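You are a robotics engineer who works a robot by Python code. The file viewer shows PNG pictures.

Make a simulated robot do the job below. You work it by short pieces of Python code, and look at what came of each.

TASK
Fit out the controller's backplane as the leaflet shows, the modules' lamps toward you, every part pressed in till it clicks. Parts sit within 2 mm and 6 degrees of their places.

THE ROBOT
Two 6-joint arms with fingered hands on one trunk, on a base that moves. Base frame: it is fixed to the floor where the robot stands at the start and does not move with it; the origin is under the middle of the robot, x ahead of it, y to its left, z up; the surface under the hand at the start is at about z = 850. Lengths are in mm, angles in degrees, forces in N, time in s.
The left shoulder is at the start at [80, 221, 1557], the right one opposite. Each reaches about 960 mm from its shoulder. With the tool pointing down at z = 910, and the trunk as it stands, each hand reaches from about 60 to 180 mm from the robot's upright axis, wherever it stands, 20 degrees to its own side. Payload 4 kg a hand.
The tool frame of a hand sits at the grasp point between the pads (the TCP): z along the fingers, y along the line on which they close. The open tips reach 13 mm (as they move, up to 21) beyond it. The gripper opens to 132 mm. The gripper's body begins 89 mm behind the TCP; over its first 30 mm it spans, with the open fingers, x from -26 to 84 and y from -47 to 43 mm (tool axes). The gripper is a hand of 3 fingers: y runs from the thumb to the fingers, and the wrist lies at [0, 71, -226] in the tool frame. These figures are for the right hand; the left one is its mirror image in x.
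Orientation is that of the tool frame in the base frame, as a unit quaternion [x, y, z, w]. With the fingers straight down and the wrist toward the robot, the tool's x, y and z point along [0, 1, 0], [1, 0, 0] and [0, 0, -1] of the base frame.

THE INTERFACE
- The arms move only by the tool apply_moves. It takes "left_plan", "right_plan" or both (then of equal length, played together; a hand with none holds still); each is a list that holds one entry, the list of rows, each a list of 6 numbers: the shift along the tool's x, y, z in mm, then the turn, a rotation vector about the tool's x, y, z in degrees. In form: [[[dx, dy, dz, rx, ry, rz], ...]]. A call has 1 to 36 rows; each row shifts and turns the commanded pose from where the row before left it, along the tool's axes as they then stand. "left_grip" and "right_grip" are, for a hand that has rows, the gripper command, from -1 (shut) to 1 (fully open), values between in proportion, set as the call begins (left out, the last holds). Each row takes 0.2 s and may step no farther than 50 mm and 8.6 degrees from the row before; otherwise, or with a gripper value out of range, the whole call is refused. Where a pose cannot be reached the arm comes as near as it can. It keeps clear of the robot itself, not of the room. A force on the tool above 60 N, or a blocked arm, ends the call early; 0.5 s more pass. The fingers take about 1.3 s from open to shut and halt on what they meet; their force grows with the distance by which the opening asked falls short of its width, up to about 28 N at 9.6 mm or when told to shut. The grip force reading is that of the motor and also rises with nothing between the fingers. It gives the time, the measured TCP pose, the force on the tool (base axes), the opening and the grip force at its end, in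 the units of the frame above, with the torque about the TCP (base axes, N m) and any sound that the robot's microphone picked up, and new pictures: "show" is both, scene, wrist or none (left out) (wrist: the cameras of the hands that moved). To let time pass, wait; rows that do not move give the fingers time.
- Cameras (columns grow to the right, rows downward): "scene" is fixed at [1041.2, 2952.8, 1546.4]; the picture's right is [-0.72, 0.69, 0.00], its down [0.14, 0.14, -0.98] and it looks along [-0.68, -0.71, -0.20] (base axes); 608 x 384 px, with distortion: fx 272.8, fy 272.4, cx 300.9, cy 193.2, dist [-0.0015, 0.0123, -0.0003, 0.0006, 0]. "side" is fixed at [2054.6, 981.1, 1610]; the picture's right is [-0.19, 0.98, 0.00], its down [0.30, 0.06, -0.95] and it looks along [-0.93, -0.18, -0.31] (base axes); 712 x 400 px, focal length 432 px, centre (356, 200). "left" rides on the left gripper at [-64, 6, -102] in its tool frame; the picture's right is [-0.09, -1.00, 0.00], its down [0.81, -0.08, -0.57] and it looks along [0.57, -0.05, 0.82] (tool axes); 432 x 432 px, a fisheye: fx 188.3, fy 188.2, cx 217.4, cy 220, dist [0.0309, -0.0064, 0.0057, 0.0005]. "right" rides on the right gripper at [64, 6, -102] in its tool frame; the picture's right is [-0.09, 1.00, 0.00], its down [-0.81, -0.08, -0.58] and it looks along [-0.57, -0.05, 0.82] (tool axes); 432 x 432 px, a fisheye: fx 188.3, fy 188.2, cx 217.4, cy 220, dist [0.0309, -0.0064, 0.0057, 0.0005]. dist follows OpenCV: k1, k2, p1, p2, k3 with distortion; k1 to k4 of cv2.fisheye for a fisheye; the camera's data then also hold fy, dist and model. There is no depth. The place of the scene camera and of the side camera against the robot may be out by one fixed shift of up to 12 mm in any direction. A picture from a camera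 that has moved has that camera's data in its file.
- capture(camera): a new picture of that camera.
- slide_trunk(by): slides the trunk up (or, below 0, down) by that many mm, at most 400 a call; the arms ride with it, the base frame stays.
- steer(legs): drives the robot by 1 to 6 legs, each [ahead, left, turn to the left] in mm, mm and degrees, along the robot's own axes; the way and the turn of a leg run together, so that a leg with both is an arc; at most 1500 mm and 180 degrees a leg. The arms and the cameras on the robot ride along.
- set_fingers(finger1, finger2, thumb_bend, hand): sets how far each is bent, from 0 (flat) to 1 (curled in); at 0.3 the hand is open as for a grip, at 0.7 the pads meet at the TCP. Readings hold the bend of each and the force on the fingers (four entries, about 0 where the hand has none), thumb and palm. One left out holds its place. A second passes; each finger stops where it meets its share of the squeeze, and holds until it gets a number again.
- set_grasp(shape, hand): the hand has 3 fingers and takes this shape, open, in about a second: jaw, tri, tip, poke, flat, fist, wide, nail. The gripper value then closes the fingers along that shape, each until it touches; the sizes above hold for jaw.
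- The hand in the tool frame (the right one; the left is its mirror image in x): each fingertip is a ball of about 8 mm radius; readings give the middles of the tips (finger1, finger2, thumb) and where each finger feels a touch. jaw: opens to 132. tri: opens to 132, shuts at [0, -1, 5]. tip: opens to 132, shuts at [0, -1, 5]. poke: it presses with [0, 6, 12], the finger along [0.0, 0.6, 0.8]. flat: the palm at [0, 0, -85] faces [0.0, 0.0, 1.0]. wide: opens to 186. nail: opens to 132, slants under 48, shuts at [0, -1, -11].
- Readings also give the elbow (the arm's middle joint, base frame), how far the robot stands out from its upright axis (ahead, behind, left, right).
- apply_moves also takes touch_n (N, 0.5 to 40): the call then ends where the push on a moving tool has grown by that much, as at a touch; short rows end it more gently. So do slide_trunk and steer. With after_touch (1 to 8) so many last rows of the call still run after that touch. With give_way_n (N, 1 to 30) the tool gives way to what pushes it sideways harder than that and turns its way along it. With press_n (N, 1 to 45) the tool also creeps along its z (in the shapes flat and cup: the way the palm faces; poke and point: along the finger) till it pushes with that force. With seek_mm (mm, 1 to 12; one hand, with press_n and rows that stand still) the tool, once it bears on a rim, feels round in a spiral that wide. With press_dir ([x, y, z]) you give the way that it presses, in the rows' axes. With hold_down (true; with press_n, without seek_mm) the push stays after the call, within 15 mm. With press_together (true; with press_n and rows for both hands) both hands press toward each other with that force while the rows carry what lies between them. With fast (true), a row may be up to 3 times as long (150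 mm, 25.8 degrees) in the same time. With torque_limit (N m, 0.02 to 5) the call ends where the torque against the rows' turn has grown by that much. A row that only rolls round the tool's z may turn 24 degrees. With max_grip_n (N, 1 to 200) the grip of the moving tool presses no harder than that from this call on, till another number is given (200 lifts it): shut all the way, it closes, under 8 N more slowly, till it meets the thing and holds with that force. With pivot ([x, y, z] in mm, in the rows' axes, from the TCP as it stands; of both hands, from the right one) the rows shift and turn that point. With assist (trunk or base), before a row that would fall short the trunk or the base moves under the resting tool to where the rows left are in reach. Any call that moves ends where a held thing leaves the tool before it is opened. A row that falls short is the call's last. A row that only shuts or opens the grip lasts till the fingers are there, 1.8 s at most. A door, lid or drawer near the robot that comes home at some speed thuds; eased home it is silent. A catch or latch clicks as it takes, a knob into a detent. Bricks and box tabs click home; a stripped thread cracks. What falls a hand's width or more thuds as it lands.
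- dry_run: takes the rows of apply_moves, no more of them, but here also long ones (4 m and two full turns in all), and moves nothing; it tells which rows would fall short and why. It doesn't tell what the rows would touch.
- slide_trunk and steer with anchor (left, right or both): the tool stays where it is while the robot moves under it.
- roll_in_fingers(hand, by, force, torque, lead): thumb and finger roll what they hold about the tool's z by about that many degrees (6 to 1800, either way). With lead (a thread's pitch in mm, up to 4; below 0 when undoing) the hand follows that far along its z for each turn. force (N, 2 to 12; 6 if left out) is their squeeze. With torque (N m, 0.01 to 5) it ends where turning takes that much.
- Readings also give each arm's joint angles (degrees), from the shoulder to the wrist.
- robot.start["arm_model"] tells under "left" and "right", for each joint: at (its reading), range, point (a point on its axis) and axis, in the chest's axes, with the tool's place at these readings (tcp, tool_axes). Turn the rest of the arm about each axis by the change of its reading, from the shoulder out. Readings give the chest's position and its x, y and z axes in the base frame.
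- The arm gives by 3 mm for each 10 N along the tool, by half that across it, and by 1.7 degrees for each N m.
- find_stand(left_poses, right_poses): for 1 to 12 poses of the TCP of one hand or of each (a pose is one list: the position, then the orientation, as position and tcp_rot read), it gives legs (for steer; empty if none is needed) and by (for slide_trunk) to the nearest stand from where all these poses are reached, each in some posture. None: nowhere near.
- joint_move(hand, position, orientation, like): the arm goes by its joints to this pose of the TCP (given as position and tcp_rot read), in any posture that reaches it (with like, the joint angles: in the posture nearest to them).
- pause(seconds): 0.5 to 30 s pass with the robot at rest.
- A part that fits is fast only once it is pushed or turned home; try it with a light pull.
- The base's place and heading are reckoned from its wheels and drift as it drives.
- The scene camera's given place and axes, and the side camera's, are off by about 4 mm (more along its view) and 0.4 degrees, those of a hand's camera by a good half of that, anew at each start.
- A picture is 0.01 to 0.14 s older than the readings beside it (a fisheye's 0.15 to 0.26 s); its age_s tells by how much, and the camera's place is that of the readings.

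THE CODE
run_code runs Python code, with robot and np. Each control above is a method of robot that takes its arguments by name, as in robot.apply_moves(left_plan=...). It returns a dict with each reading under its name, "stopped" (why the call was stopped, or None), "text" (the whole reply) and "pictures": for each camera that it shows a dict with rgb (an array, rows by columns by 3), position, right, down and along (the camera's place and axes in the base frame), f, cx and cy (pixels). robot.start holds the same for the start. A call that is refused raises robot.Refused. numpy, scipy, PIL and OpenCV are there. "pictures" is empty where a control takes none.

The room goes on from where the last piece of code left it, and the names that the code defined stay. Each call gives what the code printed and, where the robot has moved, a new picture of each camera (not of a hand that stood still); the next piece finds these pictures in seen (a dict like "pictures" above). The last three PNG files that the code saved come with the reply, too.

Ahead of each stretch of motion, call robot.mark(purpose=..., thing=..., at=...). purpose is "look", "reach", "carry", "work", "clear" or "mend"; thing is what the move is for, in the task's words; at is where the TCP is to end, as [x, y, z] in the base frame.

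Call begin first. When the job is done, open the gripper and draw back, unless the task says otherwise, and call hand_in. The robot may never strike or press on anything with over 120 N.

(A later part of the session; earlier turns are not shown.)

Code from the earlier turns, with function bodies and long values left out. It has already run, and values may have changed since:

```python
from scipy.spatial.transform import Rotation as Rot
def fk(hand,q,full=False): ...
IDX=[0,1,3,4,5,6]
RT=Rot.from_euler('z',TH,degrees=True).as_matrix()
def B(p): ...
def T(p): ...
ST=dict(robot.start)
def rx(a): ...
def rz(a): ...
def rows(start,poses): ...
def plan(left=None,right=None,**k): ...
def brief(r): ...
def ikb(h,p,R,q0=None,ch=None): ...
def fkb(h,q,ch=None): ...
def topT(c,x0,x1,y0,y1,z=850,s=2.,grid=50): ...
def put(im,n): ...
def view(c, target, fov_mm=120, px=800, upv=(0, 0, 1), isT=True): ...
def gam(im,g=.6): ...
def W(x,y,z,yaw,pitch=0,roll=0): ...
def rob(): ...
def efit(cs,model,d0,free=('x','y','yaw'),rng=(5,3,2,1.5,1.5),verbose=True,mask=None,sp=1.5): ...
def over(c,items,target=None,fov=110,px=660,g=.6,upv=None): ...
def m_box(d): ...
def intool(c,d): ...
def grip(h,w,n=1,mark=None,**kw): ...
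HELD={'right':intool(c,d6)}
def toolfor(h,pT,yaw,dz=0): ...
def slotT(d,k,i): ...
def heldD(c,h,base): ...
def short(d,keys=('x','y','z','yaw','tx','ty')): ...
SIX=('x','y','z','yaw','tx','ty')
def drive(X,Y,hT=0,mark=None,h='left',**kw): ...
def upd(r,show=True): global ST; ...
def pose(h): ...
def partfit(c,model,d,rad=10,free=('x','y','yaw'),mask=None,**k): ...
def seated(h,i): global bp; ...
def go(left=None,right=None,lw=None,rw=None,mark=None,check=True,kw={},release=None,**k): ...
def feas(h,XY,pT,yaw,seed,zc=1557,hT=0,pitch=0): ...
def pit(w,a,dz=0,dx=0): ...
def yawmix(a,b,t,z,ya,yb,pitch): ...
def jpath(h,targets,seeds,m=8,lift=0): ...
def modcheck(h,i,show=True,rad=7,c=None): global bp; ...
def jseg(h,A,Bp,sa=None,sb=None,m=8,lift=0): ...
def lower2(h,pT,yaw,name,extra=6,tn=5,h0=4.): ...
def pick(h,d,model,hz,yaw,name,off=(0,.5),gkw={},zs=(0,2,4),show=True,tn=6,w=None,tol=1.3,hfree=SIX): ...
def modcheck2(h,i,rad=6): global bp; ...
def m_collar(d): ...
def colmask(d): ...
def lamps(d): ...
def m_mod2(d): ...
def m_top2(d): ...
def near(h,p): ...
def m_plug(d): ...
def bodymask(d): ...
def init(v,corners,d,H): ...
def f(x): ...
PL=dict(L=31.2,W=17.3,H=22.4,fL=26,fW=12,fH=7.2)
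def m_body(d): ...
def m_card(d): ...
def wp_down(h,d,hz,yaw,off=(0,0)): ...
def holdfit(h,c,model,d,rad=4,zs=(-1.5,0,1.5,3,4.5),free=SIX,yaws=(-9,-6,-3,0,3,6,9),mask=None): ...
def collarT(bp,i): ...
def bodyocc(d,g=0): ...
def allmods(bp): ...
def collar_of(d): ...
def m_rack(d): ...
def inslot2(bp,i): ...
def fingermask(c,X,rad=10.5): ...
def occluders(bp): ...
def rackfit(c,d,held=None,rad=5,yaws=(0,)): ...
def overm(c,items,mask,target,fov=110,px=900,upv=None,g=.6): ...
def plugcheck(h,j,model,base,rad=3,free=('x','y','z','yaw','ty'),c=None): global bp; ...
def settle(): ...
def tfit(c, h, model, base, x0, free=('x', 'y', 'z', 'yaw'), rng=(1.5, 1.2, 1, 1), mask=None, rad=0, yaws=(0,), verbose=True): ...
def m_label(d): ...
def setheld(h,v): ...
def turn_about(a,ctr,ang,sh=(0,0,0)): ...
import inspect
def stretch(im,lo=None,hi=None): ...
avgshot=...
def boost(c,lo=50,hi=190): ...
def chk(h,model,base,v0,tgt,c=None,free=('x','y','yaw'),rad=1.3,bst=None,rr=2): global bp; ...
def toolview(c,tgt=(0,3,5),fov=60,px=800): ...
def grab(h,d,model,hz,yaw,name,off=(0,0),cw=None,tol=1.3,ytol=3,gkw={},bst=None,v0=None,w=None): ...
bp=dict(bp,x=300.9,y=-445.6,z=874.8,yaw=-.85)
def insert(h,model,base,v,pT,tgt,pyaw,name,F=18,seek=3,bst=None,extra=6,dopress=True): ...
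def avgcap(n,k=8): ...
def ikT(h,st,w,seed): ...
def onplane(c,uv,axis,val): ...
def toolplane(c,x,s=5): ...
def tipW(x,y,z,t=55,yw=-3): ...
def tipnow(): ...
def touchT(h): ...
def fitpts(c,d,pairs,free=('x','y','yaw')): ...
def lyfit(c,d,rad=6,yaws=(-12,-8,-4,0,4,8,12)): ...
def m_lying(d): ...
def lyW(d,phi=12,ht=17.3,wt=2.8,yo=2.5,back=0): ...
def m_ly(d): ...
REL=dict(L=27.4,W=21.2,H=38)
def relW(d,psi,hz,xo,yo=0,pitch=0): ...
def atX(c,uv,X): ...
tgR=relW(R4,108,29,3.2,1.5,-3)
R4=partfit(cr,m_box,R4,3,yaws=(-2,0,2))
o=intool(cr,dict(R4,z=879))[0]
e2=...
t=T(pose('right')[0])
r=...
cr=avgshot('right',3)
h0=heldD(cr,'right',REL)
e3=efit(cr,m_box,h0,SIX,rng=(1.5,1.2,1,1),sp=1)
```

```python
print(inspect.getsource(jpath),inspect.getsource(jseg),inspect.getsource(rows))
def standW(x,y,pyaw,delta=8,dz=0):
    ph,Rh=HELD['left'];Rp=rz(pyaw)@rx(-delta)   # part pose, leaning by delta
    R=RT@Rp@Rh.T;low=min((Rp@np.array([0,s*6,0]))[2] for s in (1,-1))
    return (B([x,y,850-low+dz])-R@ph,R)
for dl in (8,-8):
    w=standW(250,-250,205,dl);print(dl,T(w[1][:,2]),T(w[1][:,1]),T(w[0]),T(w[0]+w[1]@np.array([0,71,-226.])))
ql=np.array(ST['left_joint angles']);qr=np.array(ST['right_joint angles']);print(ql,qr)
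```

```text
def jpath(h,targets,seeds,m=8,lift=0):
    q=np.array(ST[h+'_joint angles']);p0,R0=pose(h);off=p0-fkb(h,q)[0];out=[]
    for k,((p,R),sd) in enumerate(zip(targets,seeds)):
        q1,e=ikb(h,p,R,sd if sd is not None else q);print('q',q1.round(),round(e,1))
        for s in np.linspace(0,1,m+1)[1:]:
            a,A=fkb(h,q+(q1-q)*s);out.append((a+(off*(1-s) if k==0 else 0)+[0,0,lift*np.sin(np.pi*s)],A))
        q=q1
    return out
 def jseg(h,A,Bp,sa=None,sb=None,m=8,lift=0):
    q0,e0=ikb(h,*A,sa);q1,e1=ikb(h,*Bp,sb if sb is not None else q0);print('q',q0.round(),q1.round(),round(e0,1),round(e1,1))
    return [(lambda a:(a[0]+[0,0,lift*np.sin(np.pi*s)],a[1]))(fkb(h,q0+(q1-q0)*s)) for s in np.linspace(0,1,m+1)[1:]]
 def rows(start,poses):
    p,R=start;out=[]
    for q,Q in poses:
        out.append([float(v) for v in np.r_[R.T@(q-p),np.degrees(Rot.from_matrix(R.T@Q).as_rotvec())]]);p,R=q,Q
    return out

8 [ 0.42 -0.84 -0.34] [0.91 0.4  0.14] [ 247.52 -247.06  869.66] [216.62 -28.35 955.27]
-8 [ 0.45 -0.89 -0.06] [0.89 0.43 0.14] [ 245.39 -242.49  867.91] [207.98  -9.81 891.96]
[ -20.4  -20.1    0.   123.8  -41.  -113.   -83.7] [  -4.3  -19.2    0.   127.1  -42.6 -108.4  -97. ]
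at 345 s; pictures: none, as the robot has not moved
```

```python
def shiftW(w,st):
    r0=rob();p=T(w[0]);q=np.r_[r0[:2],0]+rz(r0[2])@(p-np.array([st[0],st[1],0]));return (B(q),RT@rz(r0[2])@RT.T@w[1])
def emul(st,**hs):
    pl={};n=max(len(w) for w in hs.values())
    for h,w in hs.items():
        w=[shiftW(x,st) for x in w];w=w+[w[-1]]*(n-len(w));pl[h+'_plan']=[rows(pose(h),w)]
    return robot.dry_run(**pl)['text'].split('\nleft fingertips')[0].split('\nright fingertips')[0][:330]
for st in [(-5,-295),(-40,-320),(-60,-350)]:
    S=(st[0],st[1],1557);print(st)
    for py in (170,190,205,225):
        w=standW(250,-250,py);out=[]
        for sd in ([0,10,0,70,60,-60,0],[0,10,0,70,-60,60,0],[0,10,0,70,0,-30,90]):
            q,e=ikT('left',S,w,sd);out.append((int(e),np.round(q[IDX]).astype(int).tolist()))
        print('  stand-up',py,out)
    for ps in (25,-10,-155,-175):
        q,e=ikT('left',S,W(250,-250,872,ps),[-30,0,0,100,0,-90,-90 if ps<-90 else 60]);print('  regrasp',ps,int(e),np.round(q[IDX]))
    for i in (0,3):
        s=slotT(bp,'r',i);w=toolfor('right',s,180,-6);q,e=ikT('right',S,w,qr);print('  relay',i,int(e),np.round(q[IDX]),emul(st,right=[W(330+st[0],-260+st[1],1020,100),(w[0]+[0,0,80],w[1]),w]))
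```

```text
(-5, -295)
  stand-up 170 [(1, [5, -3, 57, 36, -116, -53]), (1, [5, -3, 57, -144, 116, 127]), (1, [5, -3, 57, 36, -116, -53])]
  stand-up 190 [(0, [13, -13, 68, 46, -109, -45]), (0, [13, -13, 68, -134, 109, 135]), (0, [13, -13, 68, 46, -109, -45])]
  stand-up 205 [(0, [18, -21, 73, 53, -102, -41]), (0, [18, -21, 73, -127, 102, 139]), (0, [18, -21, 73, 53, -102, -41])]
  stand-up 225 [(0, [16, -30, 77, 67, -85, -37]), (0, [16, -30, 77, -113, 85, 143]), (0, [16, -30, 77, 67, -85, -37])]
  regrasp 25 0 [ -31.  -13.   95.   33. -104.   58.]
  regrasp -10 6 [ -37.  -10.   91.   19. -116.   31.]
  regrasp -155 0 [-61. -20. 101. -40. -80. -87.]
  regrasp -175 0 [ -59.  -24.  103.  -39.  -65. -103.]
  relay 0 0 [ -41.  -19.  105.   33. -101.   63.] right hand would fall short: row 2, 3 (row 2: joint 5 at its end (1 is at the shoulder); short by 219.0 mm and 102.0 degrees; another posture of the arm reaches the last pose; with assist the robot looks for a place from which the rows are in reach)
  relay 3 0 [ -14.  -28.  111.   22. -111.   37.] right hand would fall short: row 2, 3 (row 2: joint 5 at its end (1 is at the shoulder); short by 132.0 mm and 96.0 degrees; another posture of the arm reaches the last pose; with assist the robot looks for a place from which the rows are in reach)
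(-40, -320)
  stand-up 170 [(4, [9, 5, 48, 32, -116, -57]), (4, [9, 5, 48, -148, 116, 123]), (4, [9, 5, 48, 32, -116, -57])]
  stand-up 190 [(0, [17, -7, 62, 43, -112, -47]), (0, [17, -7, 62, -137, 112, 133]), (0, [17, -7, 62, 43, -112, -47])]
  stand-up 205 [(0, [21, -15, 69, 50, -105, -41]), (0, [21, -15, 69, -130, 105, 139]), (0, [21, -15, 69, 50, -105, -41])]
  stand-up 225 [(0, [23, -25, 75, 62, -91, -36]), (0, [23, -25, 75, -118, 91, 144]), (0, [23, -25, 75, 62, -91, -36])]
  regrasp 25 0 [ -23.  -10.   92.   31. -109.   51.]
  regrasp -10 16 [ -31.   -8.   88.   15. -116.   23.]
  regrasp -155 0 [-50. -21. 101. -40. -73. -95.]
  regrasp -175 0 [ -48.  -24.  103.  -37.  -58. -113.]
  relay 0 0 [ -41.  -13.  100.   33. -103.   63.] right hand would fall short: row 2, 3 (row 2: joint 5 at its end (1 is at the shoulder); short by 229.0 mm and 102.0 degrees; another posture of the arm reaches the last pose; with assist the robot looks for a place from which the rows are in reach)
  relay 3 0 [ -18.  -22.  107.   24. -112.   41.] right hand would fall short: row 2, 3 (row 2: joint 5 at its end (1 is at the shoulder); short by 132.0 mm and 97.0 degrees; another posture of the arm reaches the last pose; with assist the robot looks for a place from which the rows are in reach)
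(-60, -350)
  stand-up 170 [(5, [13, 10, 40, 27, -116, -62]), (4, [13, 10, 40, -153, 116, 118]), (5, [13, 10, 40, 27, -116, -62])]
  stand-up 190 [(0, [22, -3, 58, 39, -115, -50]), (0, [22, -3, 58, -141, 115, 130]), (0, [22, -3, 58, 39, -115, -50])]
  stand-up 205 [(0, [27, -11, 66, 47, -109, -44]), (0, [27, -11, 66, -133, 109, 136]), (0, [27, -11, 66, 47, -109, -44])]
  stand-up 225 [(0, [31, -21, 73, 57, -97, -38]), (0, [31, -21, 73, -123, 97, 142]), (0, [31, -21, 73, 57, -97, -38])]
  regrasp 25 0 [ -17.   -9.   91.   28. -112.   45.]
  regrasp -10 22 [ -24.   -7.   87.   10. -116.   16.]
  regrasp -155 0 [ -42.  -22.  101.  -40.  -67. -102.]
  regrasp -175 0 [ -38.  -25.  103.  -33.  -52. -123.]
  relay 0 0 [ -42.   -8.   95.   33. -102.   65.] right hand would fall short: row 2, 3 (row 2: joint 5 at its end (1 is at the shoulder); short by 251.0 mm and 103.0 degrees; another posture of the arm reaches the last pose; with assist the robot looks for a place from which the rows are in reach)
  relay 3 0 [ -23.  -18.  104.   27. -111.   47.] right hand would fall short: row 2, 3 (row 2: joint 5 at its end (1 is at the shoulder); short by 149.0 mm and 100.0 degrees; another posture of the arm reaches the last pose; with assist the robot looks for a place from which the rows are in reach)
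at 345 s; pictures: scene, side
```

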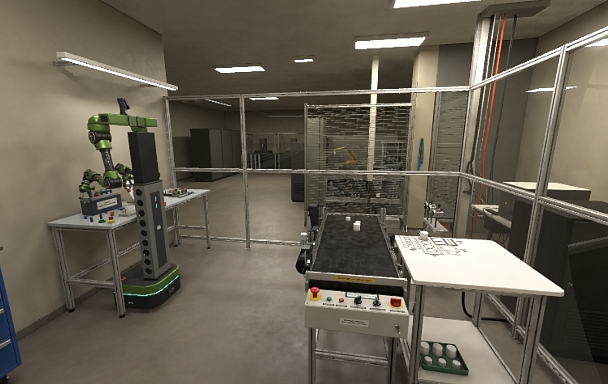

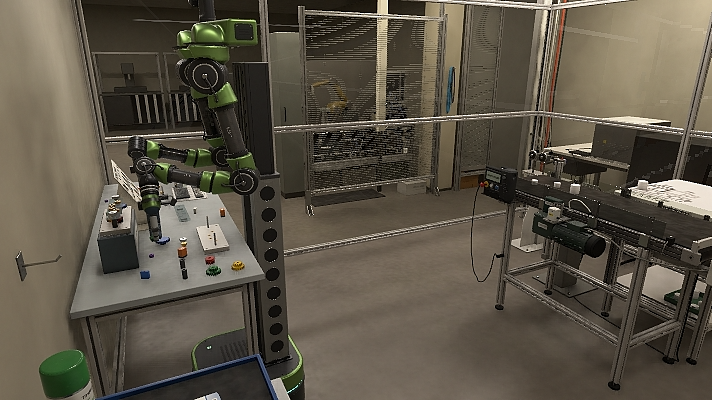

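```python
def jsegT(h,S,A,Bp,sa,sb,m=6,lift=0):
    q0,e0=ikT(h,S,A,sa);q1,e1=ikT(h,S,Bp,sb);out=[]
    for s in np.linspace(0,1,m+1)[1:]:
        p,R=fk(h,q0+(q1-q0)*s);out.append((B(p+np.array(S)+[0,0,lift*np.sin(np.pi*s)]),RT@R))
    return out
sU=[18,-21,0,73,53,-102,-41];sG=[-61,-20,0,101,-40,-80,-87]
for st in [(-5,-295),(-30,-320)]:
    S=(st[0],st[1],1557);print(st)
    for i in (0,1,2,3):
        s=slotT(bp,'r',i);w=toolfor('right',s,0,-6);q,e=ikT('right',S,w,qr);print('  relay',i,int(e),np.round(q[IDX]),emul(st,right=[W(330+st[0],-260+st[1],1020,100),(w[0]+[0,0,80],w[1]),w]))
    A=W(310+st[0],210+st[1],1011,-90);U=standW(250,-245,210);Uh=(U[0]+[0,0,60],U[1])
    p1=jsegT('left',S,A,Uh,ql,sU);print([T(w[0]).round().tolist() for w in p1])
    Gh=W(250,-245,930,-150);p2=jsegT('left',S,Uh,Gh,sU,sG);print([T(w[0]).round().tolist() for w in p2])
    print('  left',emul(st,left=p1+[U,Uh]+p2+[W(250,-245,871,-150)]))
```

```text
(-5, -295)
  relay 0 0 [-66. -20. 105. -36. -86. -92.] every row is in reach
  relay 1 0 [-62. -25. 109. -36. -82. -94.] every row is in reach
  relay 2 0 [-56. -30. 112. -36. -77. -98.] every row is in reach
  relay 3 0 [ -47.  -35.  114.  -36.  -70. -104.] every row is in reach
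[[277.0, -111.0, 963.0], [251.0, -143.0, 931.0], [233.0, -178.0, 914.0], [226.0, -210.0, 912.0], [232.0, -233.0, 918.0], [247.0, -242.0, 930.0]]
[[212.0, -252.0, 905.0], [188.0, -245.0, 886.0], [182.0, -231.0, 875.0], [195.0, -221.0, 877.0], [221.0, -223.0, 894.0], [250.0, -245.0, 930.0]]
  left left hand would fall short: row 6, 7, 8, 9 (row 6: the arm would meet the robot's body; short by 12.0 mm and 13.0 degrees; another posture of the arm reaches the last pose; with assist the robot looks for a place from which the rows are in reach)
(-30, -320)
  relay 0 0 [-63. -15. 101. -36. -85. -94.] every row is in reach
  relay 1 0 [-59. -20. 105. -36. -82. -97.] every row is in reach
  relay 2 0 [ -54.  -25.  109.  -35.  -78. -100.] every row is in reach
  relay 3 0 [ -46.  -30.  112.  -35.  -72. -105.] every row is in reach
[[256.0, -132.0, 964.0], [234.0, -160.0, 932.0], [220.0, -191.0, 916.0], [218.0, -218.0, 912.0], [228.0, -237.0, 918.0], [247.0, -242.0, 930.0]]
[[217.0, -256.0, 905.0], [194.0, -254.0, 886.0], [186.0, -243.0, 876.0], [196.0, -232.0, 877.0], [219.0, -230.0, 895.0], [250.0, -245.0, 930.0]]
  left every row is in reach
at 345 s; pictures: scene, side
```

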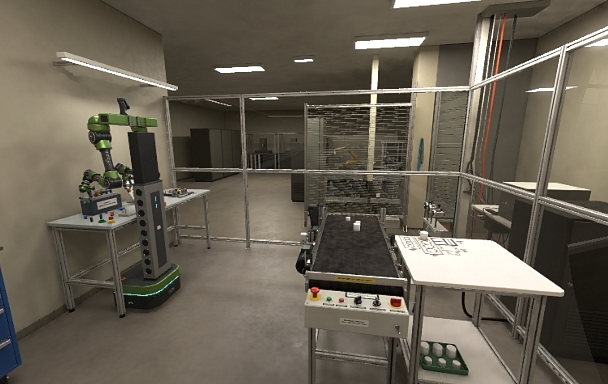

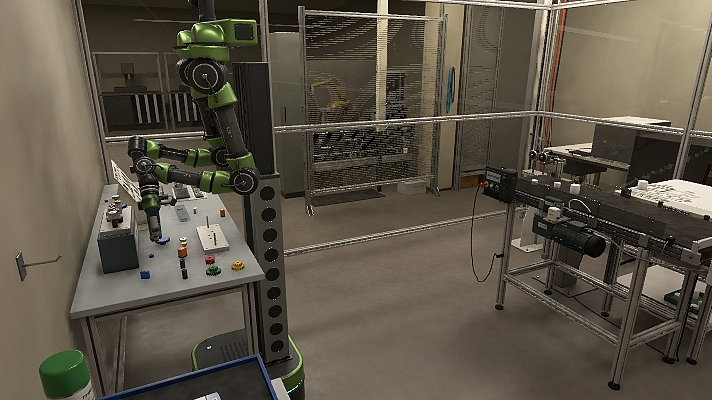

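```python
r=drive(-30,-312,0,mark=('carry','green plug'))
settle();cl=avgshot('left',3);cr=avgshot('right',3)
print(ST['left_finger forces'],ST['right_finger forces'])
hR=heldD(cr,'right',REL)
bp2,mk=rackfit(cr,bp,hR,rad=16,yaws=(-1.5,0,1.5))
put(overm(cr,[(m_rack,bp2)],mk,[260,-470,874],fov=330,px=1000),'a.png')
put(gam(topT(cl,80,450,-330,130,z=850,s=2.2)),'b.png')
```

```text
t 349.5 stopped None
left T [ 278.61 -122.38 1010.6 ] yaw -90.4 z [ 0. -0. -1.] F [ 0.62 -0.34 -0.2 ] tq [-0.04  0.   -0.01] w 17.9 g 27.9
right T [ 290.67 -601.23 1034.2 ] yaw 87.5 z [-0.   -0.01 -1.  ] F [-0.92  0.44 -0.8 ] tq [ 0.02  0.01 -0.04] w 16.3 g 27.5
robot [ -33.06 -329.82    0.3 ]
[2.4, 22.5, 0.0, 0.0, 21.2, 0.0] [21.6, 5.3, 0.1, 0.0, 22.8, 0.0]
rack {'x': 297.5, 'y': -441.32, 'z': 874.88, 'yaw': -0.95}
at 350 s; pictures: scene, right, left, side, a.png, b.png
```

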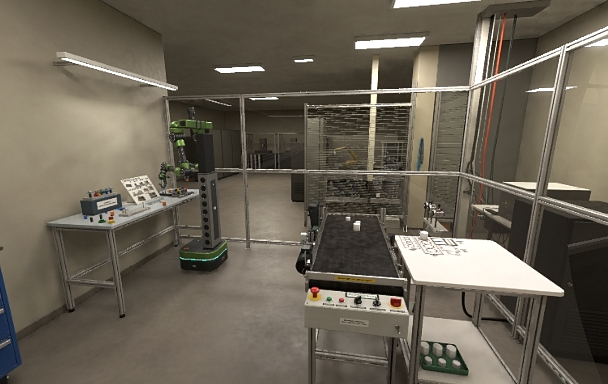

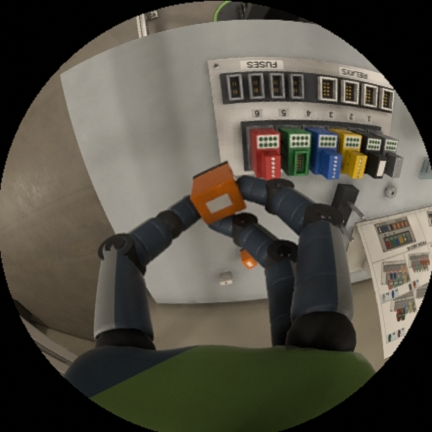

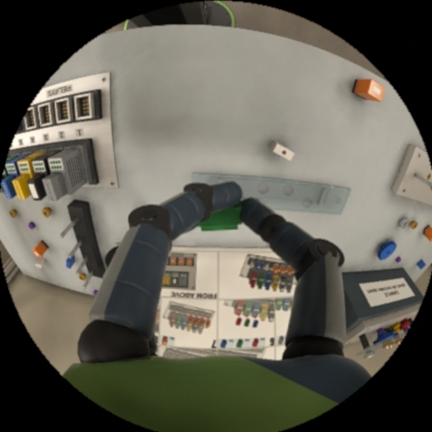

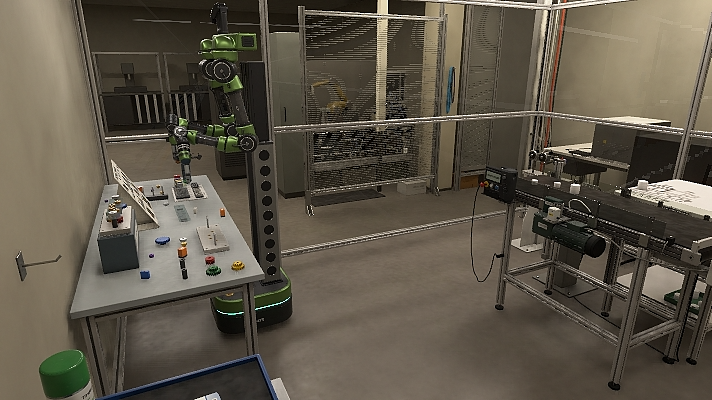

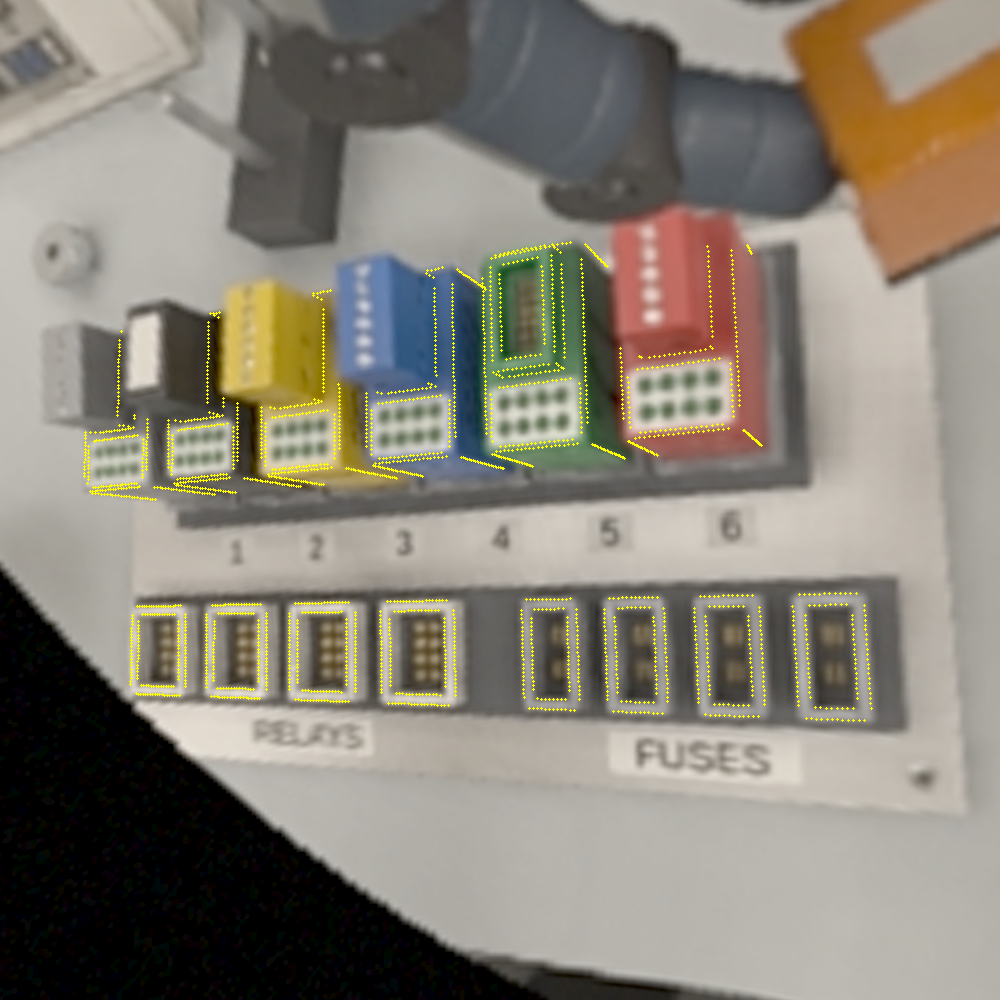

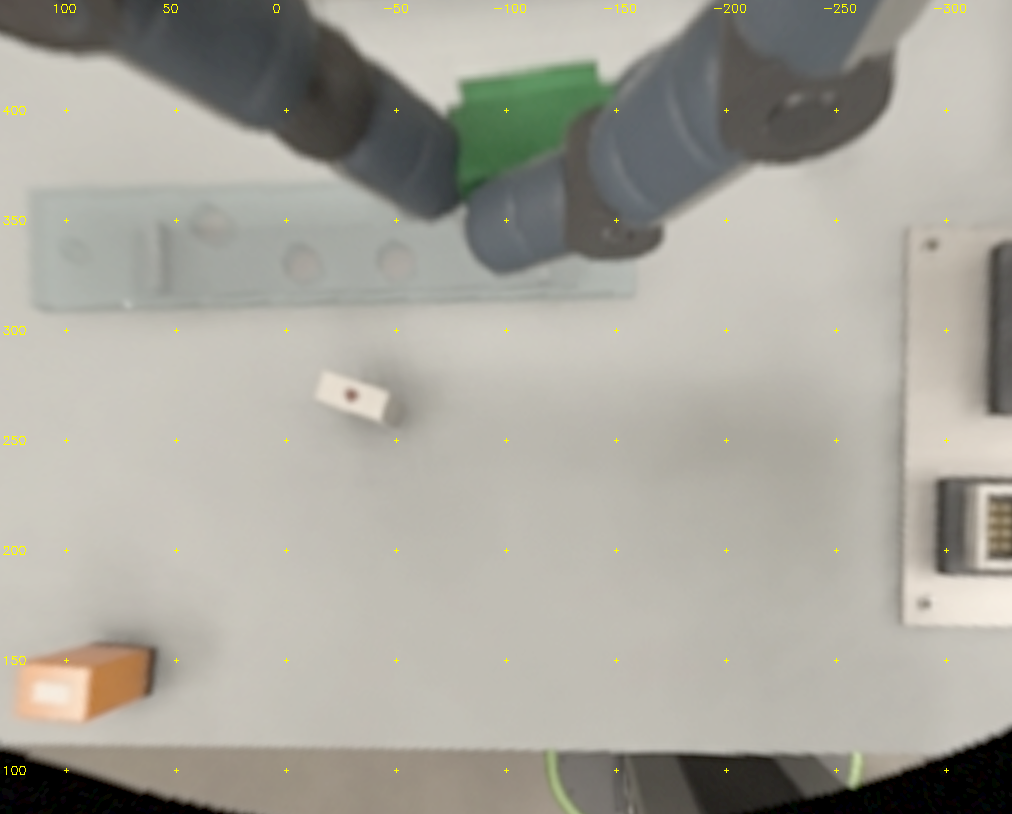

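```python
bp=bp2
U=standW(245,-235,210);Uh=(U[0]+[0,0,35],U[1])
p1=jseg('left',pose('left'),Uh,None,sU,m=8,lift=40);print([T(w[0]).round().tolist() for w in p1])
p1[-1]=Uh
Rp_=[W(270,-700,1025,85),W(215,-770,1015,80)]
pl=plan(left=p1+[U],right=Rp_);print(len(pl['left_plan'][0]),robot.dry_run(**pl)['text'].split('\n')[0])
Gh=W(245,-235,925,-150);p2=jseg('left',Uh,Gh,sU,sG,m=6,lift=60)
c4=collarT(bp,4);lw=p1+p2+[W(250,-235,985,-155),W(c4[0]+4,c4[1]-4,985,-168),W(c4[0]-4,c4[1]-12,935,-168)]
rw_=Rp_+[Rp_[-1]]*(len(lw)-2)
print(robot.dry_run(left_plan=[rows(pose('left'),lw)],right_plan=[rows(pose('right'),rw_)])['text'].split('\n')[0])
```

```text
q [ -20.  -19.    0.  123.  -41. -113.  -84.] [  31.  -21.    0.   81.   49. -112.  -40.] 0.0 0.0
[[259.0, -133.0, 986.0], [241.0, -148.0, 968.0], [225.0, -166.0, 954.0], [215.0, -186.0, 942.0], [211.0, -205.0, 932.0], [216.0, -221.0, 923.0], [227.0, -231.0, 913.0], [242.0, -232.0, 905.0]]
19 left hand would fall short: row 4, 6, 8, 11, 15 (row 4: joint 5 at its end (1 is at the shoulder); short by 15.0 mm and 8.0 degrees; another posture of the arm reaches the last pose; with assist the robot looks for a place from which the rows are in reach)
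q [  31.  -21.    0.   81.   49. -112.  -40.] [-49. -25.   0. 113. -39. -81. -97.] 0.0 0.0
left hand would fall short: row 2, 3, 4, 5, 6, 7 (row 2: joint 5 at its end (1 is at the shoulder); short by 14.0 mm and 7.0 degrees; no clear posture reaches the last pose from here; it does with the base -100.0 mm ahead and 0.0 to the left; it does with the tool turned by [-10.0, -11.0, 0.0] degrees about the base axes; with assist the robot looks for a place from which the rows are in reach)
at 350 s; pictures: scene, side
```

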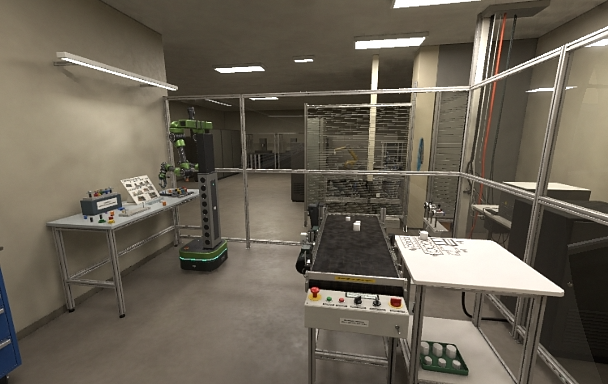

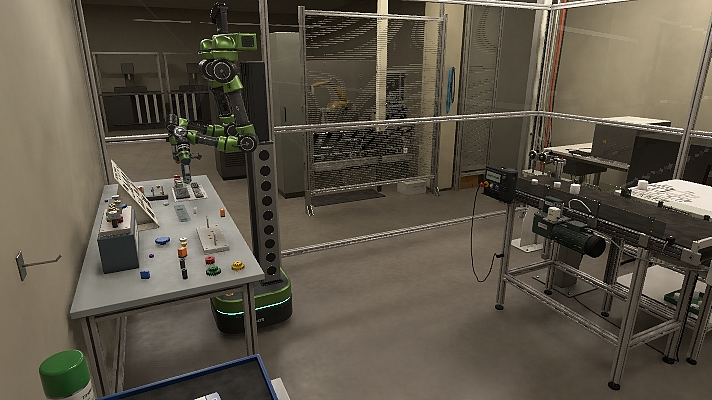

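```python
def jbow(h,A,Bp,sa,sb,dq,m=8):
    q0,e0=ikb(h,*A,sa);q1,e1=ikb(h,*Bp,sb);print('q',q0.round(),q1.round(),round(e0,1),round(e1,1))
    o0=A[0]-fkb(h,q0)[0];out=[]
    for s in np.linspace(0,1,m+1)[1:]:
        p,R=fkb(h,q0+(q1-q0)*s+np.array(dq)*np.sin(np.pi*s));out.append((p+o0*(1-s),R))
    out[-1]=Bp;print([T(w[0]).round().astype(int).tolist() for w in out]);return out
U=standW(245,-228,220);Uh=(U[0]+[0,0,30],U[1])
p1=jbow('left',pose('left'),Uh,None,sU,[0,0,0,3,0,10,0])
pl=plan(left=p1+[U],right=Rp_);print(len(pl['left_plan'][0]),robot.dry_run(**pl)['text'].split('\n')[0])
Ub=(U[0]-U[1][:,2]*30+[0,0,25],U[1])
Gh=W(245,-228,925,-140);p2=jbow('left',Ub,Gh,sU,sG,[0,0,0,8,0,10,0])
lw=p1+[U,Ub]+p2+[W(245,-228,871,-140),W(250,-235,985,-155),W(c4[0]+4,c4[1]-4,985,-168),W(c4[0]-4,c4[1]-12,935,-168)]
rw_=Rp_+[Rp_[-1]]*(len(lw)-2)
print(robot.dry_run(left_plan=[rows(pose('left'),lw)],right_plan=[rows(pose('right'),rw_)])['text'].split('\n')[0])
```

```text
q [ -20.  -19.    0.  123.  -41. -113.  -84.] [  37.  -25.    0.   82.   51. -107.  -39.] 0.0 0.0
[[276, -133, 975], [273, -146, 946], [268, -161, 923], [262, -175, 906], [254, -190, 895], [247, -204, 890], [242, -217, 892], [242, -226, 900]]
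20 every row is in reach
q [  48.  -25.    0.   83.   42. -115.  -46.] [-48. -24.   0. 112. -40. -87. -91.] 0.0 0.0
[[222, -199, 890], [229, -193, 884], [240, -192, 886], [248, -197, 892], [250, -205, 899], [248, -213, 905], [246, -220, 913], [245, -228, 925]]
left hand would fall short: row 10, 12, 13, 14, 15, 16, 17, 18 (row 10: the arm would meet the robot's body; short by 7.0 mm and 0.0 degrees; no clear posture reaches the last pose from here; it does with the base -100.0 mm ahead and 0.0 to the left; it does with the tool turned by [-10.0, -11.0, 0.0] degrees about the base axes; with assist the robot looks for a place from which the rows are in reach)
at 350 s; pictures: scene, side
```

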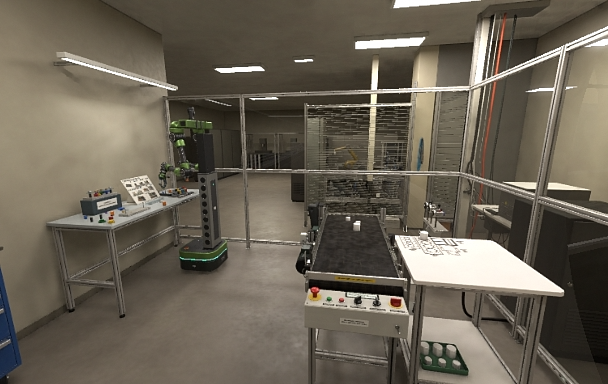

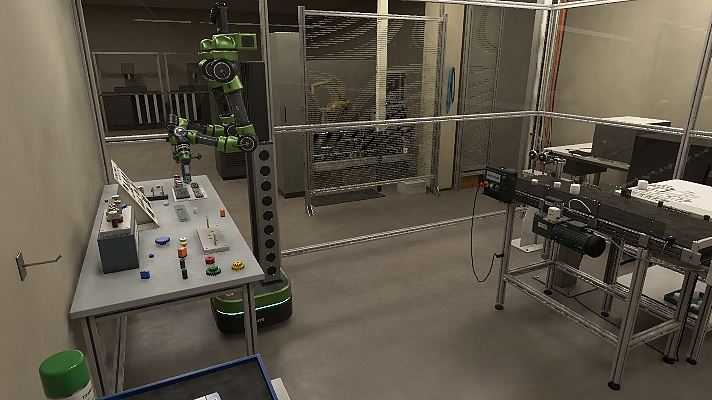

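```python
U=standW(262,-230,218);Uh=(U[0]+[0,0,30],U[1])
p1=jbow('left',pose('left'),Uh,None,sU,[0,0,0,8,0,9,0])
pl=plan(left=p1+[U],right=Rp_);print(len(pl['left_plan'][0]),robot.dry_run(**pl)['text'].split('\n')[0])
def tiltdown(w,a,dz):
    z=w[1][:,2];ax=np.cross(z,[0,0,-1.]);ax/=np.linalg.norm(ax);return (w[0]+[0,0,dz],Rot.from_rotvec(ax*np.radians(a)).as_matrix()@w[1])
Ub=tiltdown(U,8,45)
Gh=W(262,-230,925,-142);p2=jbow('left',Ub,Gh,sU,sG,[0,2,0,14,0,8,0])
lw=p1+[U,Ub]+p2+[W(262,-230,871,-142),W(262,-235,985,-155),W(c4[0]+4,c4[1]-4,985,-168),W(c4[0]-4,c4[1]-12,935,-168)]
rw_=Rp_+[Rp_[-1]]*(len(lw)-2)
print(robot.dry_run(left_plan=[rows(pose('left'),lw)],right_plan=[rows(pose('right'),rw_)])['text'].split('\n')[0])
```

```text
q [ -20.  -19.    0.  123.  -41. -113.  -84.] [  32.  -22.    0.   80.   53. -106.  -37.] 0.0 0.0
[[285, -139, 986], [291, -155, 967], [295, -171, 952], [294, -184, 937], [288, -196, 923], [278, -207, 911], [267, -218, 902], [259, -228, 900]]
21 every row is in reach
q [  27.  -26.    0.   91.   52. -105.  -25.] [-45. -22.   0. 111. -40. -84. -95.] 0.0 0.0
[[286, -223, 927], [312, -227, 947], [327, -240, 966], [329, -255, 975], [318, -264, 970], [299, -264, 955], [277, -251, 937], [262, -230, 925]]
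left hand would fall short: row 10, 11, 12, 13, 14 (row 10: the arm would meet the robot's body; short by 8.0 mm and 2.0 degrees; no clear posture reaches the last pose from here; it does with the base -100.0 mm ahead and 0.0 to the left; it does with the tool turned by [-10.0, -11.0, 0.0] degrees about the base axes; with assist the robot looks for a place from which the rows are in reach)
at 350 s; pictures: scene, side
```

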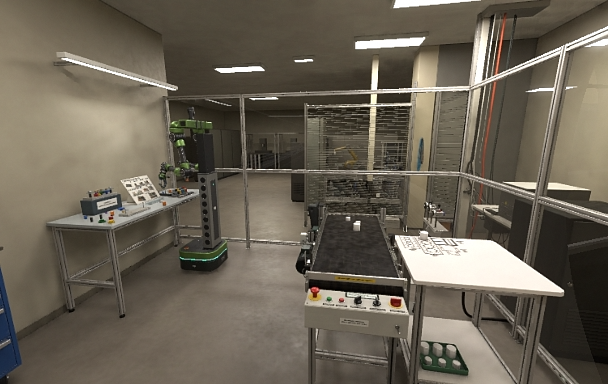

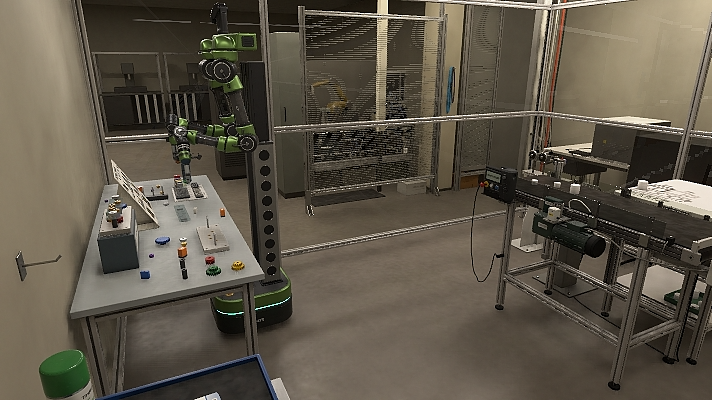

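```python
U=standW(268,-225,212);Uh=(U[0]+[0,0,28],U[1])
p1=jbow('left',pose('left'),Uh,None,sU,[0,0,0,7,0,10,0])
pl=plan(left=p1+[U],right=Rp_);print(len(pl['left_plan'][0]),robot.dry_run(**pl)['text'].split('\n')[0])
Ub=tiltdown(U,8,45);Ub=(Ub[0]+B([14,0,0]),Ub[1])
Gh=W(268,-225,925,-148);p2=jbow('left',Ub,Gh,sU,sG,[0,0,0,10,0,4,0])
lw=p1+[U,Ub]+p2+[W(268,-225,871,-142),W(262,-235,985,-155),W(c4[0]+4,c4[1]-4,985,-168),W(c4[0]-4,c4[1]-12,935,-168)]
rw_=Rp_+[Rp_[-1]]*(len(lw)-2)
print(robot.dry_run(left_plan=[rows(pose('left'),lw)],right_plan=[rows(pose('right'),rw_)])['text'].split('\n')[0])
print(T(U[0]+U[1]@np.array([0,71,-226.])),T(U[0]+U[1]@np.array([42,0,-125.])),T(U[0]+U[1]@np.array([20,-40,-95.])))
```

```text
q [ -20.  -19.    0.  123.  -41. -113.  -84.] [  30.  -18.    0.   77.   50. -110.  -39.] 0.0 0.0
[[287, -139, 984], [294, -154, 963], [299, -169, 945], [299, -181, 929], [293, -192, 914], [284, -203, 903], [273, -214, 897], [265, -222, 898]]
20 every row is in reach
q [  25.  -20.    0.   88.   50. -109.  -25.] [ -43.  -23.    0.  111.  -39.  -79. -101.] 0.0 0.0
[[287, -228, 917], [294, -236, 924], [296, -244, 931], [293, -250, 935], [285, -252, 934], [275, -248, 929], [268, -237, 924], [268, -225, 925]]
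every row is in reach
[207.86  -9.07 955.27] [ 197.46 -109.27  872.45] [ 180.4  -160.92  877.37]
at 350 s; pictures: scene, side
```

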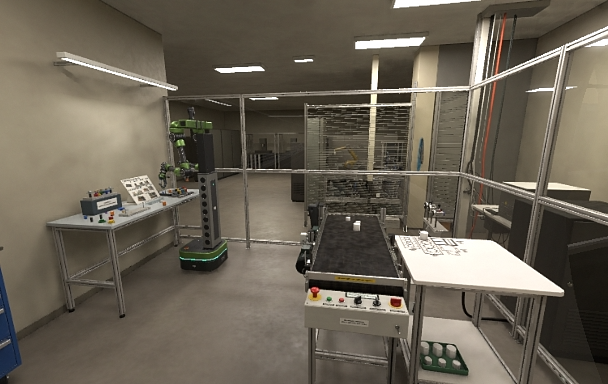

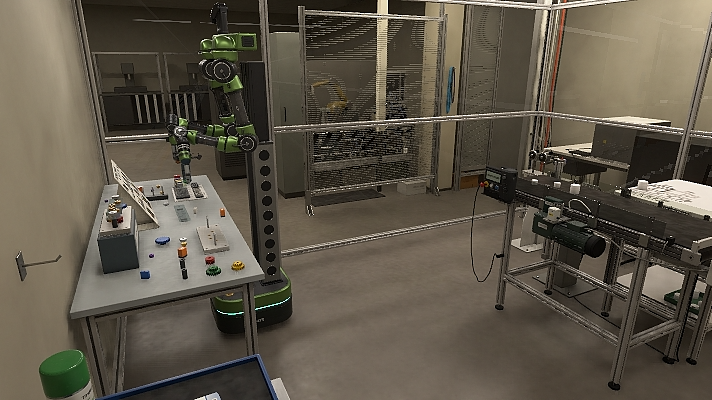

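```python
HP=np.array([[-84,6,-100],[42,0,-125],[28,0,-95],[0,-47,-95],[0,43,-95],[33,0,-170],[0,-40,-170],[0,71,-226],[22,55,-46],[11,-60,-46],[17,-1,10]],float)
def lowest(ws,h='left'):
    for w in ws:
        P=np.array([T(w[0]+w[1]@(q*[1 if h=='left' else -1,1,1])) for q in HP]);P[7,2]-=55;k=P[:,2].argmin();print(k,P[k].round(),P[7].round())
lowest(p1+[U])
r=go(left=p1,right=Rp_,mark=('mend','green plug','left'),astep=6.5)
settle();cl=avgshot('left',4);print(ST['left_fingertips'],ST['left_finger forces'])
hd=heldD(cl,'left',PL);print(short(hd))
put(over(cl,[(m_plug,hd)],fov=70,px=800,g=.5),'a.png')
put(gam(view(avgcap('side',4),[240,-150,930],400,800)['rgb'],.6),'b.png')
```

```text
10 [ 304. -138.  974.] [ 288. -168. 1164.]
10 [ 311. -153.  953.] [ 295. -140. 1144.]
10 [ 315. -166.  934.] [ 298. -112. 1120.]
10 [ 314. -177.  916.] [ 295.  -84. 1090.]
10 [ 306. -188.  900.] [ 285.  -57. 1054.]
10 [ 293. -200.  886.] [ 267.  -34. 1013.]
10 [ 279. -213.  878.] [241. -17. 970.]
10 [ 268. -225.  878.] [208.  -9. 928.]
10 [ 268. -225.  850.] [208.  -9. 900.]
t 355.0 stopped None
left T [ 265.57 -222.78  900.1 ] yaw 30.6 z [ 0.52 -0.79 -0.34] F [ 0.32  0.76 -0.2 ] tq [ 0.03 -0.01  0.04] w 17.9 g 27.8
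right T [ 214.74 -770.34 1015.7 ] yaw 80.0 z [-0.   -0.01 -1.  ] F [ 0.08 -0.06 -0.1 ] tq [ 0.03  0.01 -0.02] w 16.0 g 28.2
[[-11.8, -3.7, 2.0], [11.4, 21.3, 3.7], [-0.8, -19.1, 3.5]] [1.8, 22.4, 0.0, 0.0, 21.5, 0.1]
{'x': 268.51, 'y': -224.53, 'z': 880.9, 'yaw': -148.07, 'tx': -8.16, 'ty': 0.07}
at 355 s; pictures: scene, right, left, side, a.png, b.png
```

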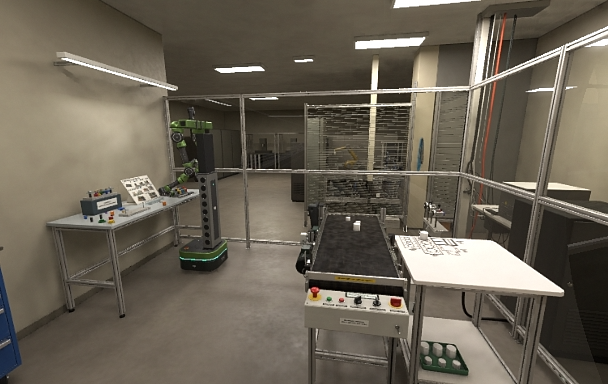

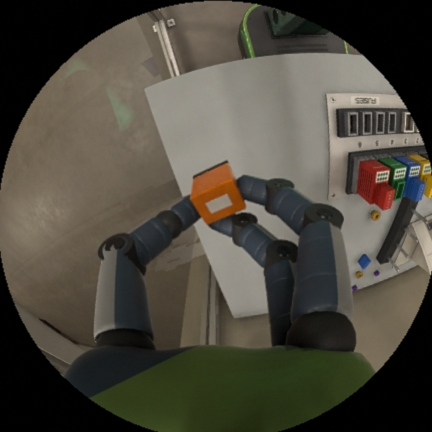

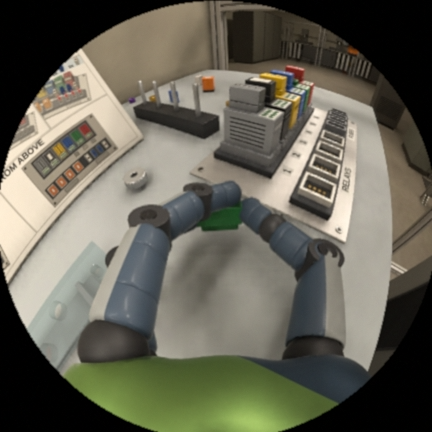

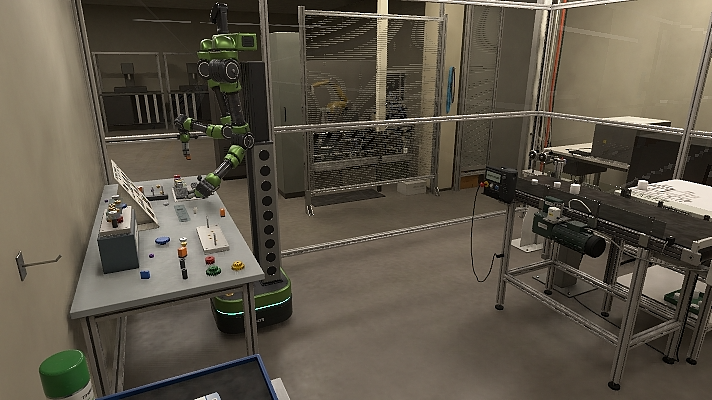

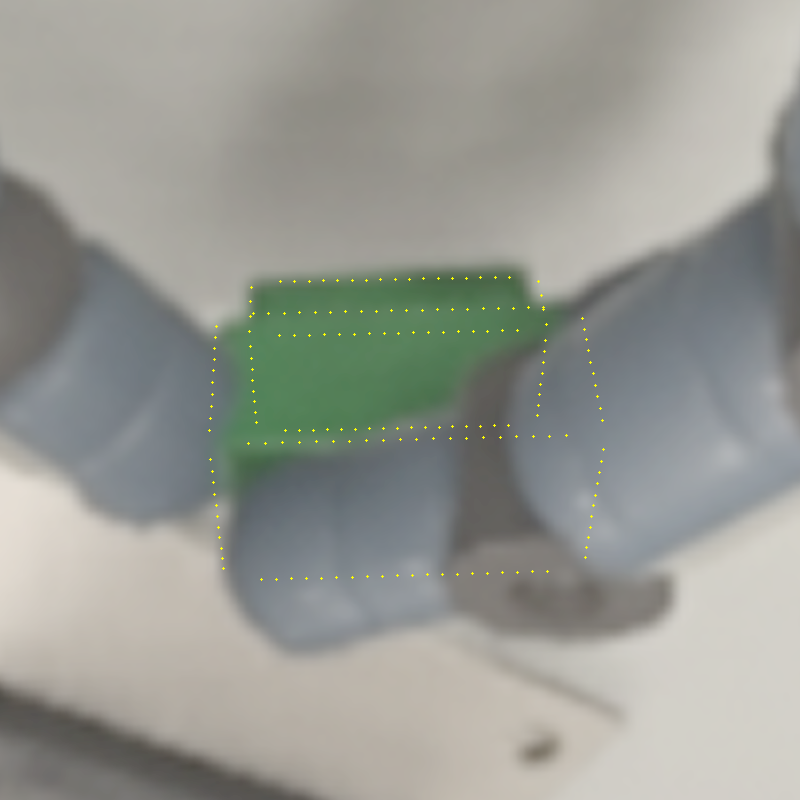

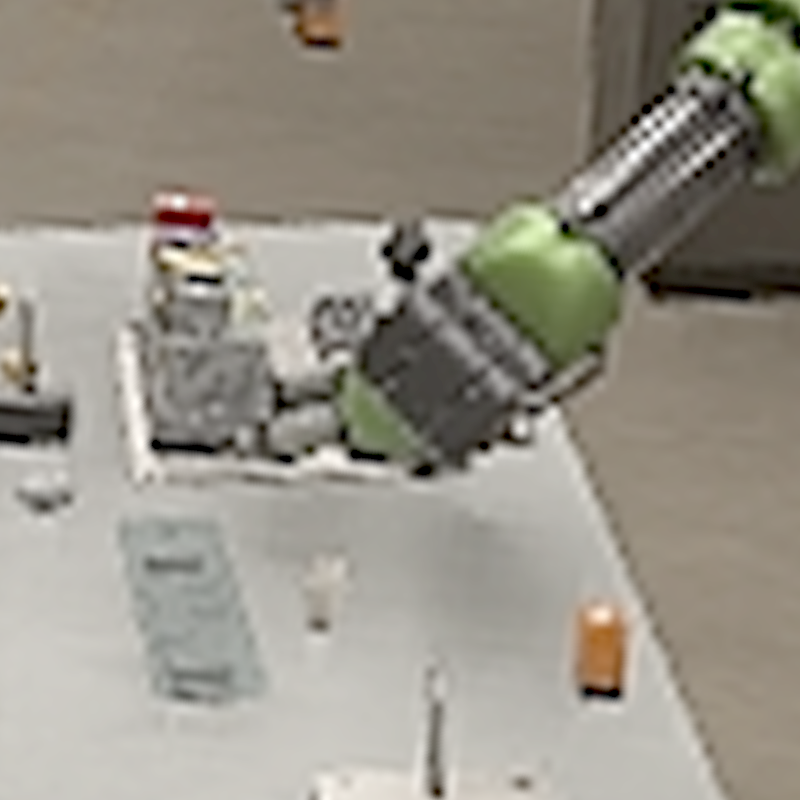

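```python
U=standW(268,-225,212,4.5)
r=go(left=[(U[0]+[0,0,8],U[1])],mark=('mend','green plug'),step=10,astep=3,kw=dict(touch_n=3))
if r and not r['stopped']:
    r=go(left=[(U[0]+[0,0,-5],U[1])],mark=('mend','green plug'),step=2,kw=dict(touch_n=2.5))
    print(ST['left_finger forces'],ST['left_touch'])
settle();cl=avgshot('left',4);hd=heldD(cl,'left',PL);print(short(hd),ST['left_fingertips'],ST['left_finger forces'],touchT('left'),ST['left_force'],ST['left_wrist_torque'])
put(over(cl,[(m_plug,hd)],fov=70,px=800,g=.5),'a.png')
```

```text
t 357.3 stopped None
left T [ 264.87 -222.38  874.9 ] yaw 31.2 z [ 0.53 -0.8  -0.27] F [-0.38 -0.34  0.3 ] tq [ 0.02 -0.01  0.01] w 17.9 g 28.3
right T [ 214.82 -770.4  1015.6 ] yaw 80.0 z [-0.   -0.01 -1.  ] F [ 0.36 -1.02 -0.7 ] tq [ 0.01  0.04 -0.01] w 16.0 g 28.3
t 358.7 stopped stopped in row 4 (left hand): the force on the tool changed by as much as was asked; the commanded pose now lies on the row's line, as far along as the tool got
left T [ 265.19 -221.12  873.1 ] yaw 31.2 z [ 0.53 -0.8  -0.27] F [-0.28 -1.04  1.4 ] tq [-0.02 -0.02  0.04] w 17.9 g 28.1
right T [ 214.96 -770.38 1015.4 ] yaw 80.0 z [-0.   -0.01 -1.  ] F [-0.78 -0.04 -1.  ] tq [-0.01 -0.04  0.  ] w 15.9 g 28.1
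  >> stopped in row 4 (left hand): the force on the tool changed by as much as was asked; the commanded pose now lies on the row's line, as far along as the tool got
[2.1, 22.3, 0.1, 0.1, 21.6, 0.0] [[-5.4, -4.5, 3.2], [11.8, 16.5, 3.8], [1.0, -14.0, 2.6]]
{'x': 268.57, 'y': -225.11, 'z': 854.55, 'yaw': -148.03, 'tx': -4.26, 'ty': -0.06} [[-11.8, -3.7, 2.0], [11.4, 21.3, 3.7], [-0.8, -19.1, 3.5]] [2.1, 22.2, 0.1, 0.0, 21.2, 0.0] [array([ 263.2, -228.9,  875.2]), array([ 280.7, -212.7,  862.7]), array([ 255.1, -230.4,  869.4])] [0.6, 0.0, 1.9] [0.0, -0.04, -0.03]
at 359 s; pictures: scene, left, side, a.png
```

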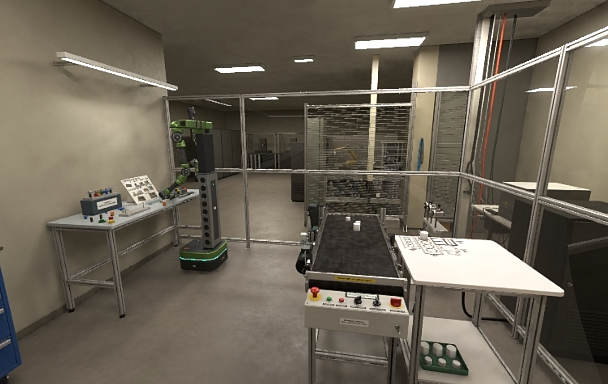

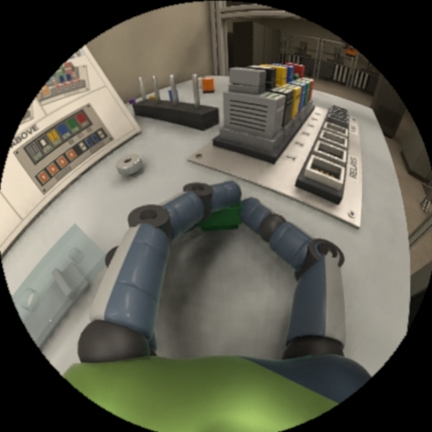

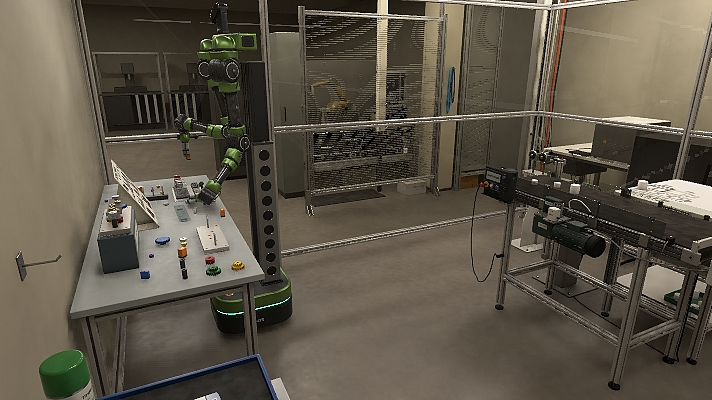

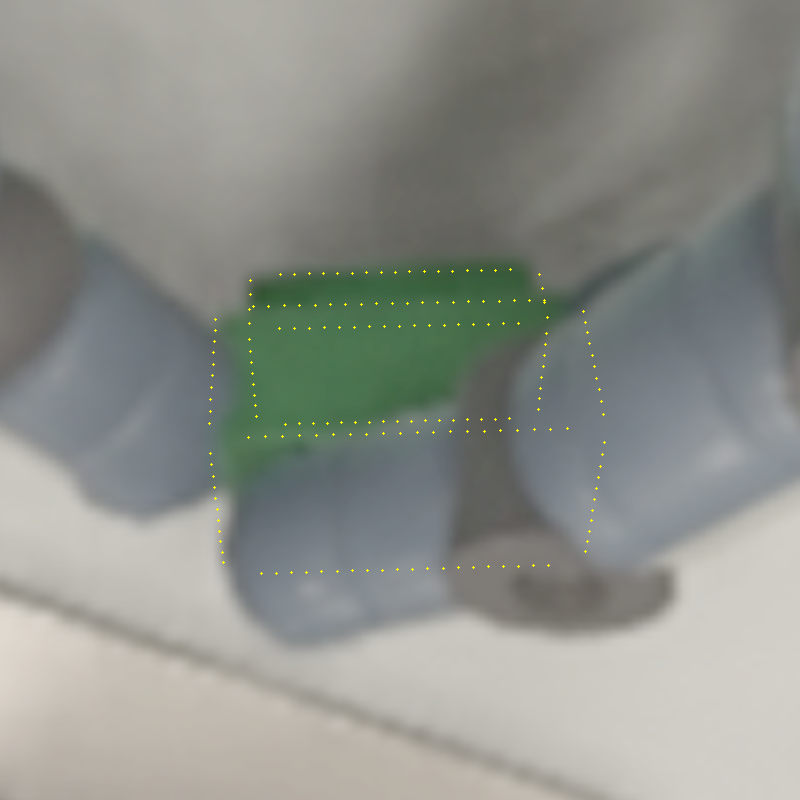

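```python
robot.mark(purpose='mend',thing='green plug',at=[float(x) for x in pose('left')[0]])
r=upd(robot.set_fingers(finger1=.55,hand='left'),False);brief(r);print(ST['left_fingertips'],ST['left_finger forces'])
settle();cl=avgshot('left',3);hd=heldD(cl,'left',PL)
put(over(cl,[(m_plug,hd)],fov=70,px=800,g=.5),'a.png')
```

```text
t 360.8 stopped None
left T [ 264.79 -221.32  873.  ] yaw 31.2 z [ 0.53 -0.8  -0.27] F [-0.22 -0.46  0.7 ] tq [-0.03 -0.04  0.05] w 36.2 g 20.2
right T [ 214.88 -770.32 1015.6 ] yaw 80.0 z [-0.   -0.01 -1.  ] F [-0.32 -0.26 -0.4 ] tq [ 0.   -0.03  0.03] w 15.9 g 28.5
[[-12.8, 28.9, 7.7], [11.4, 21.3, 3.7], [-0.8, -19.1, 3.5]] [0.1, 20.9, 0.1, 0.0, 20.5, 0.1]
at 361 s; pictures: scene, left, side, a.png
```

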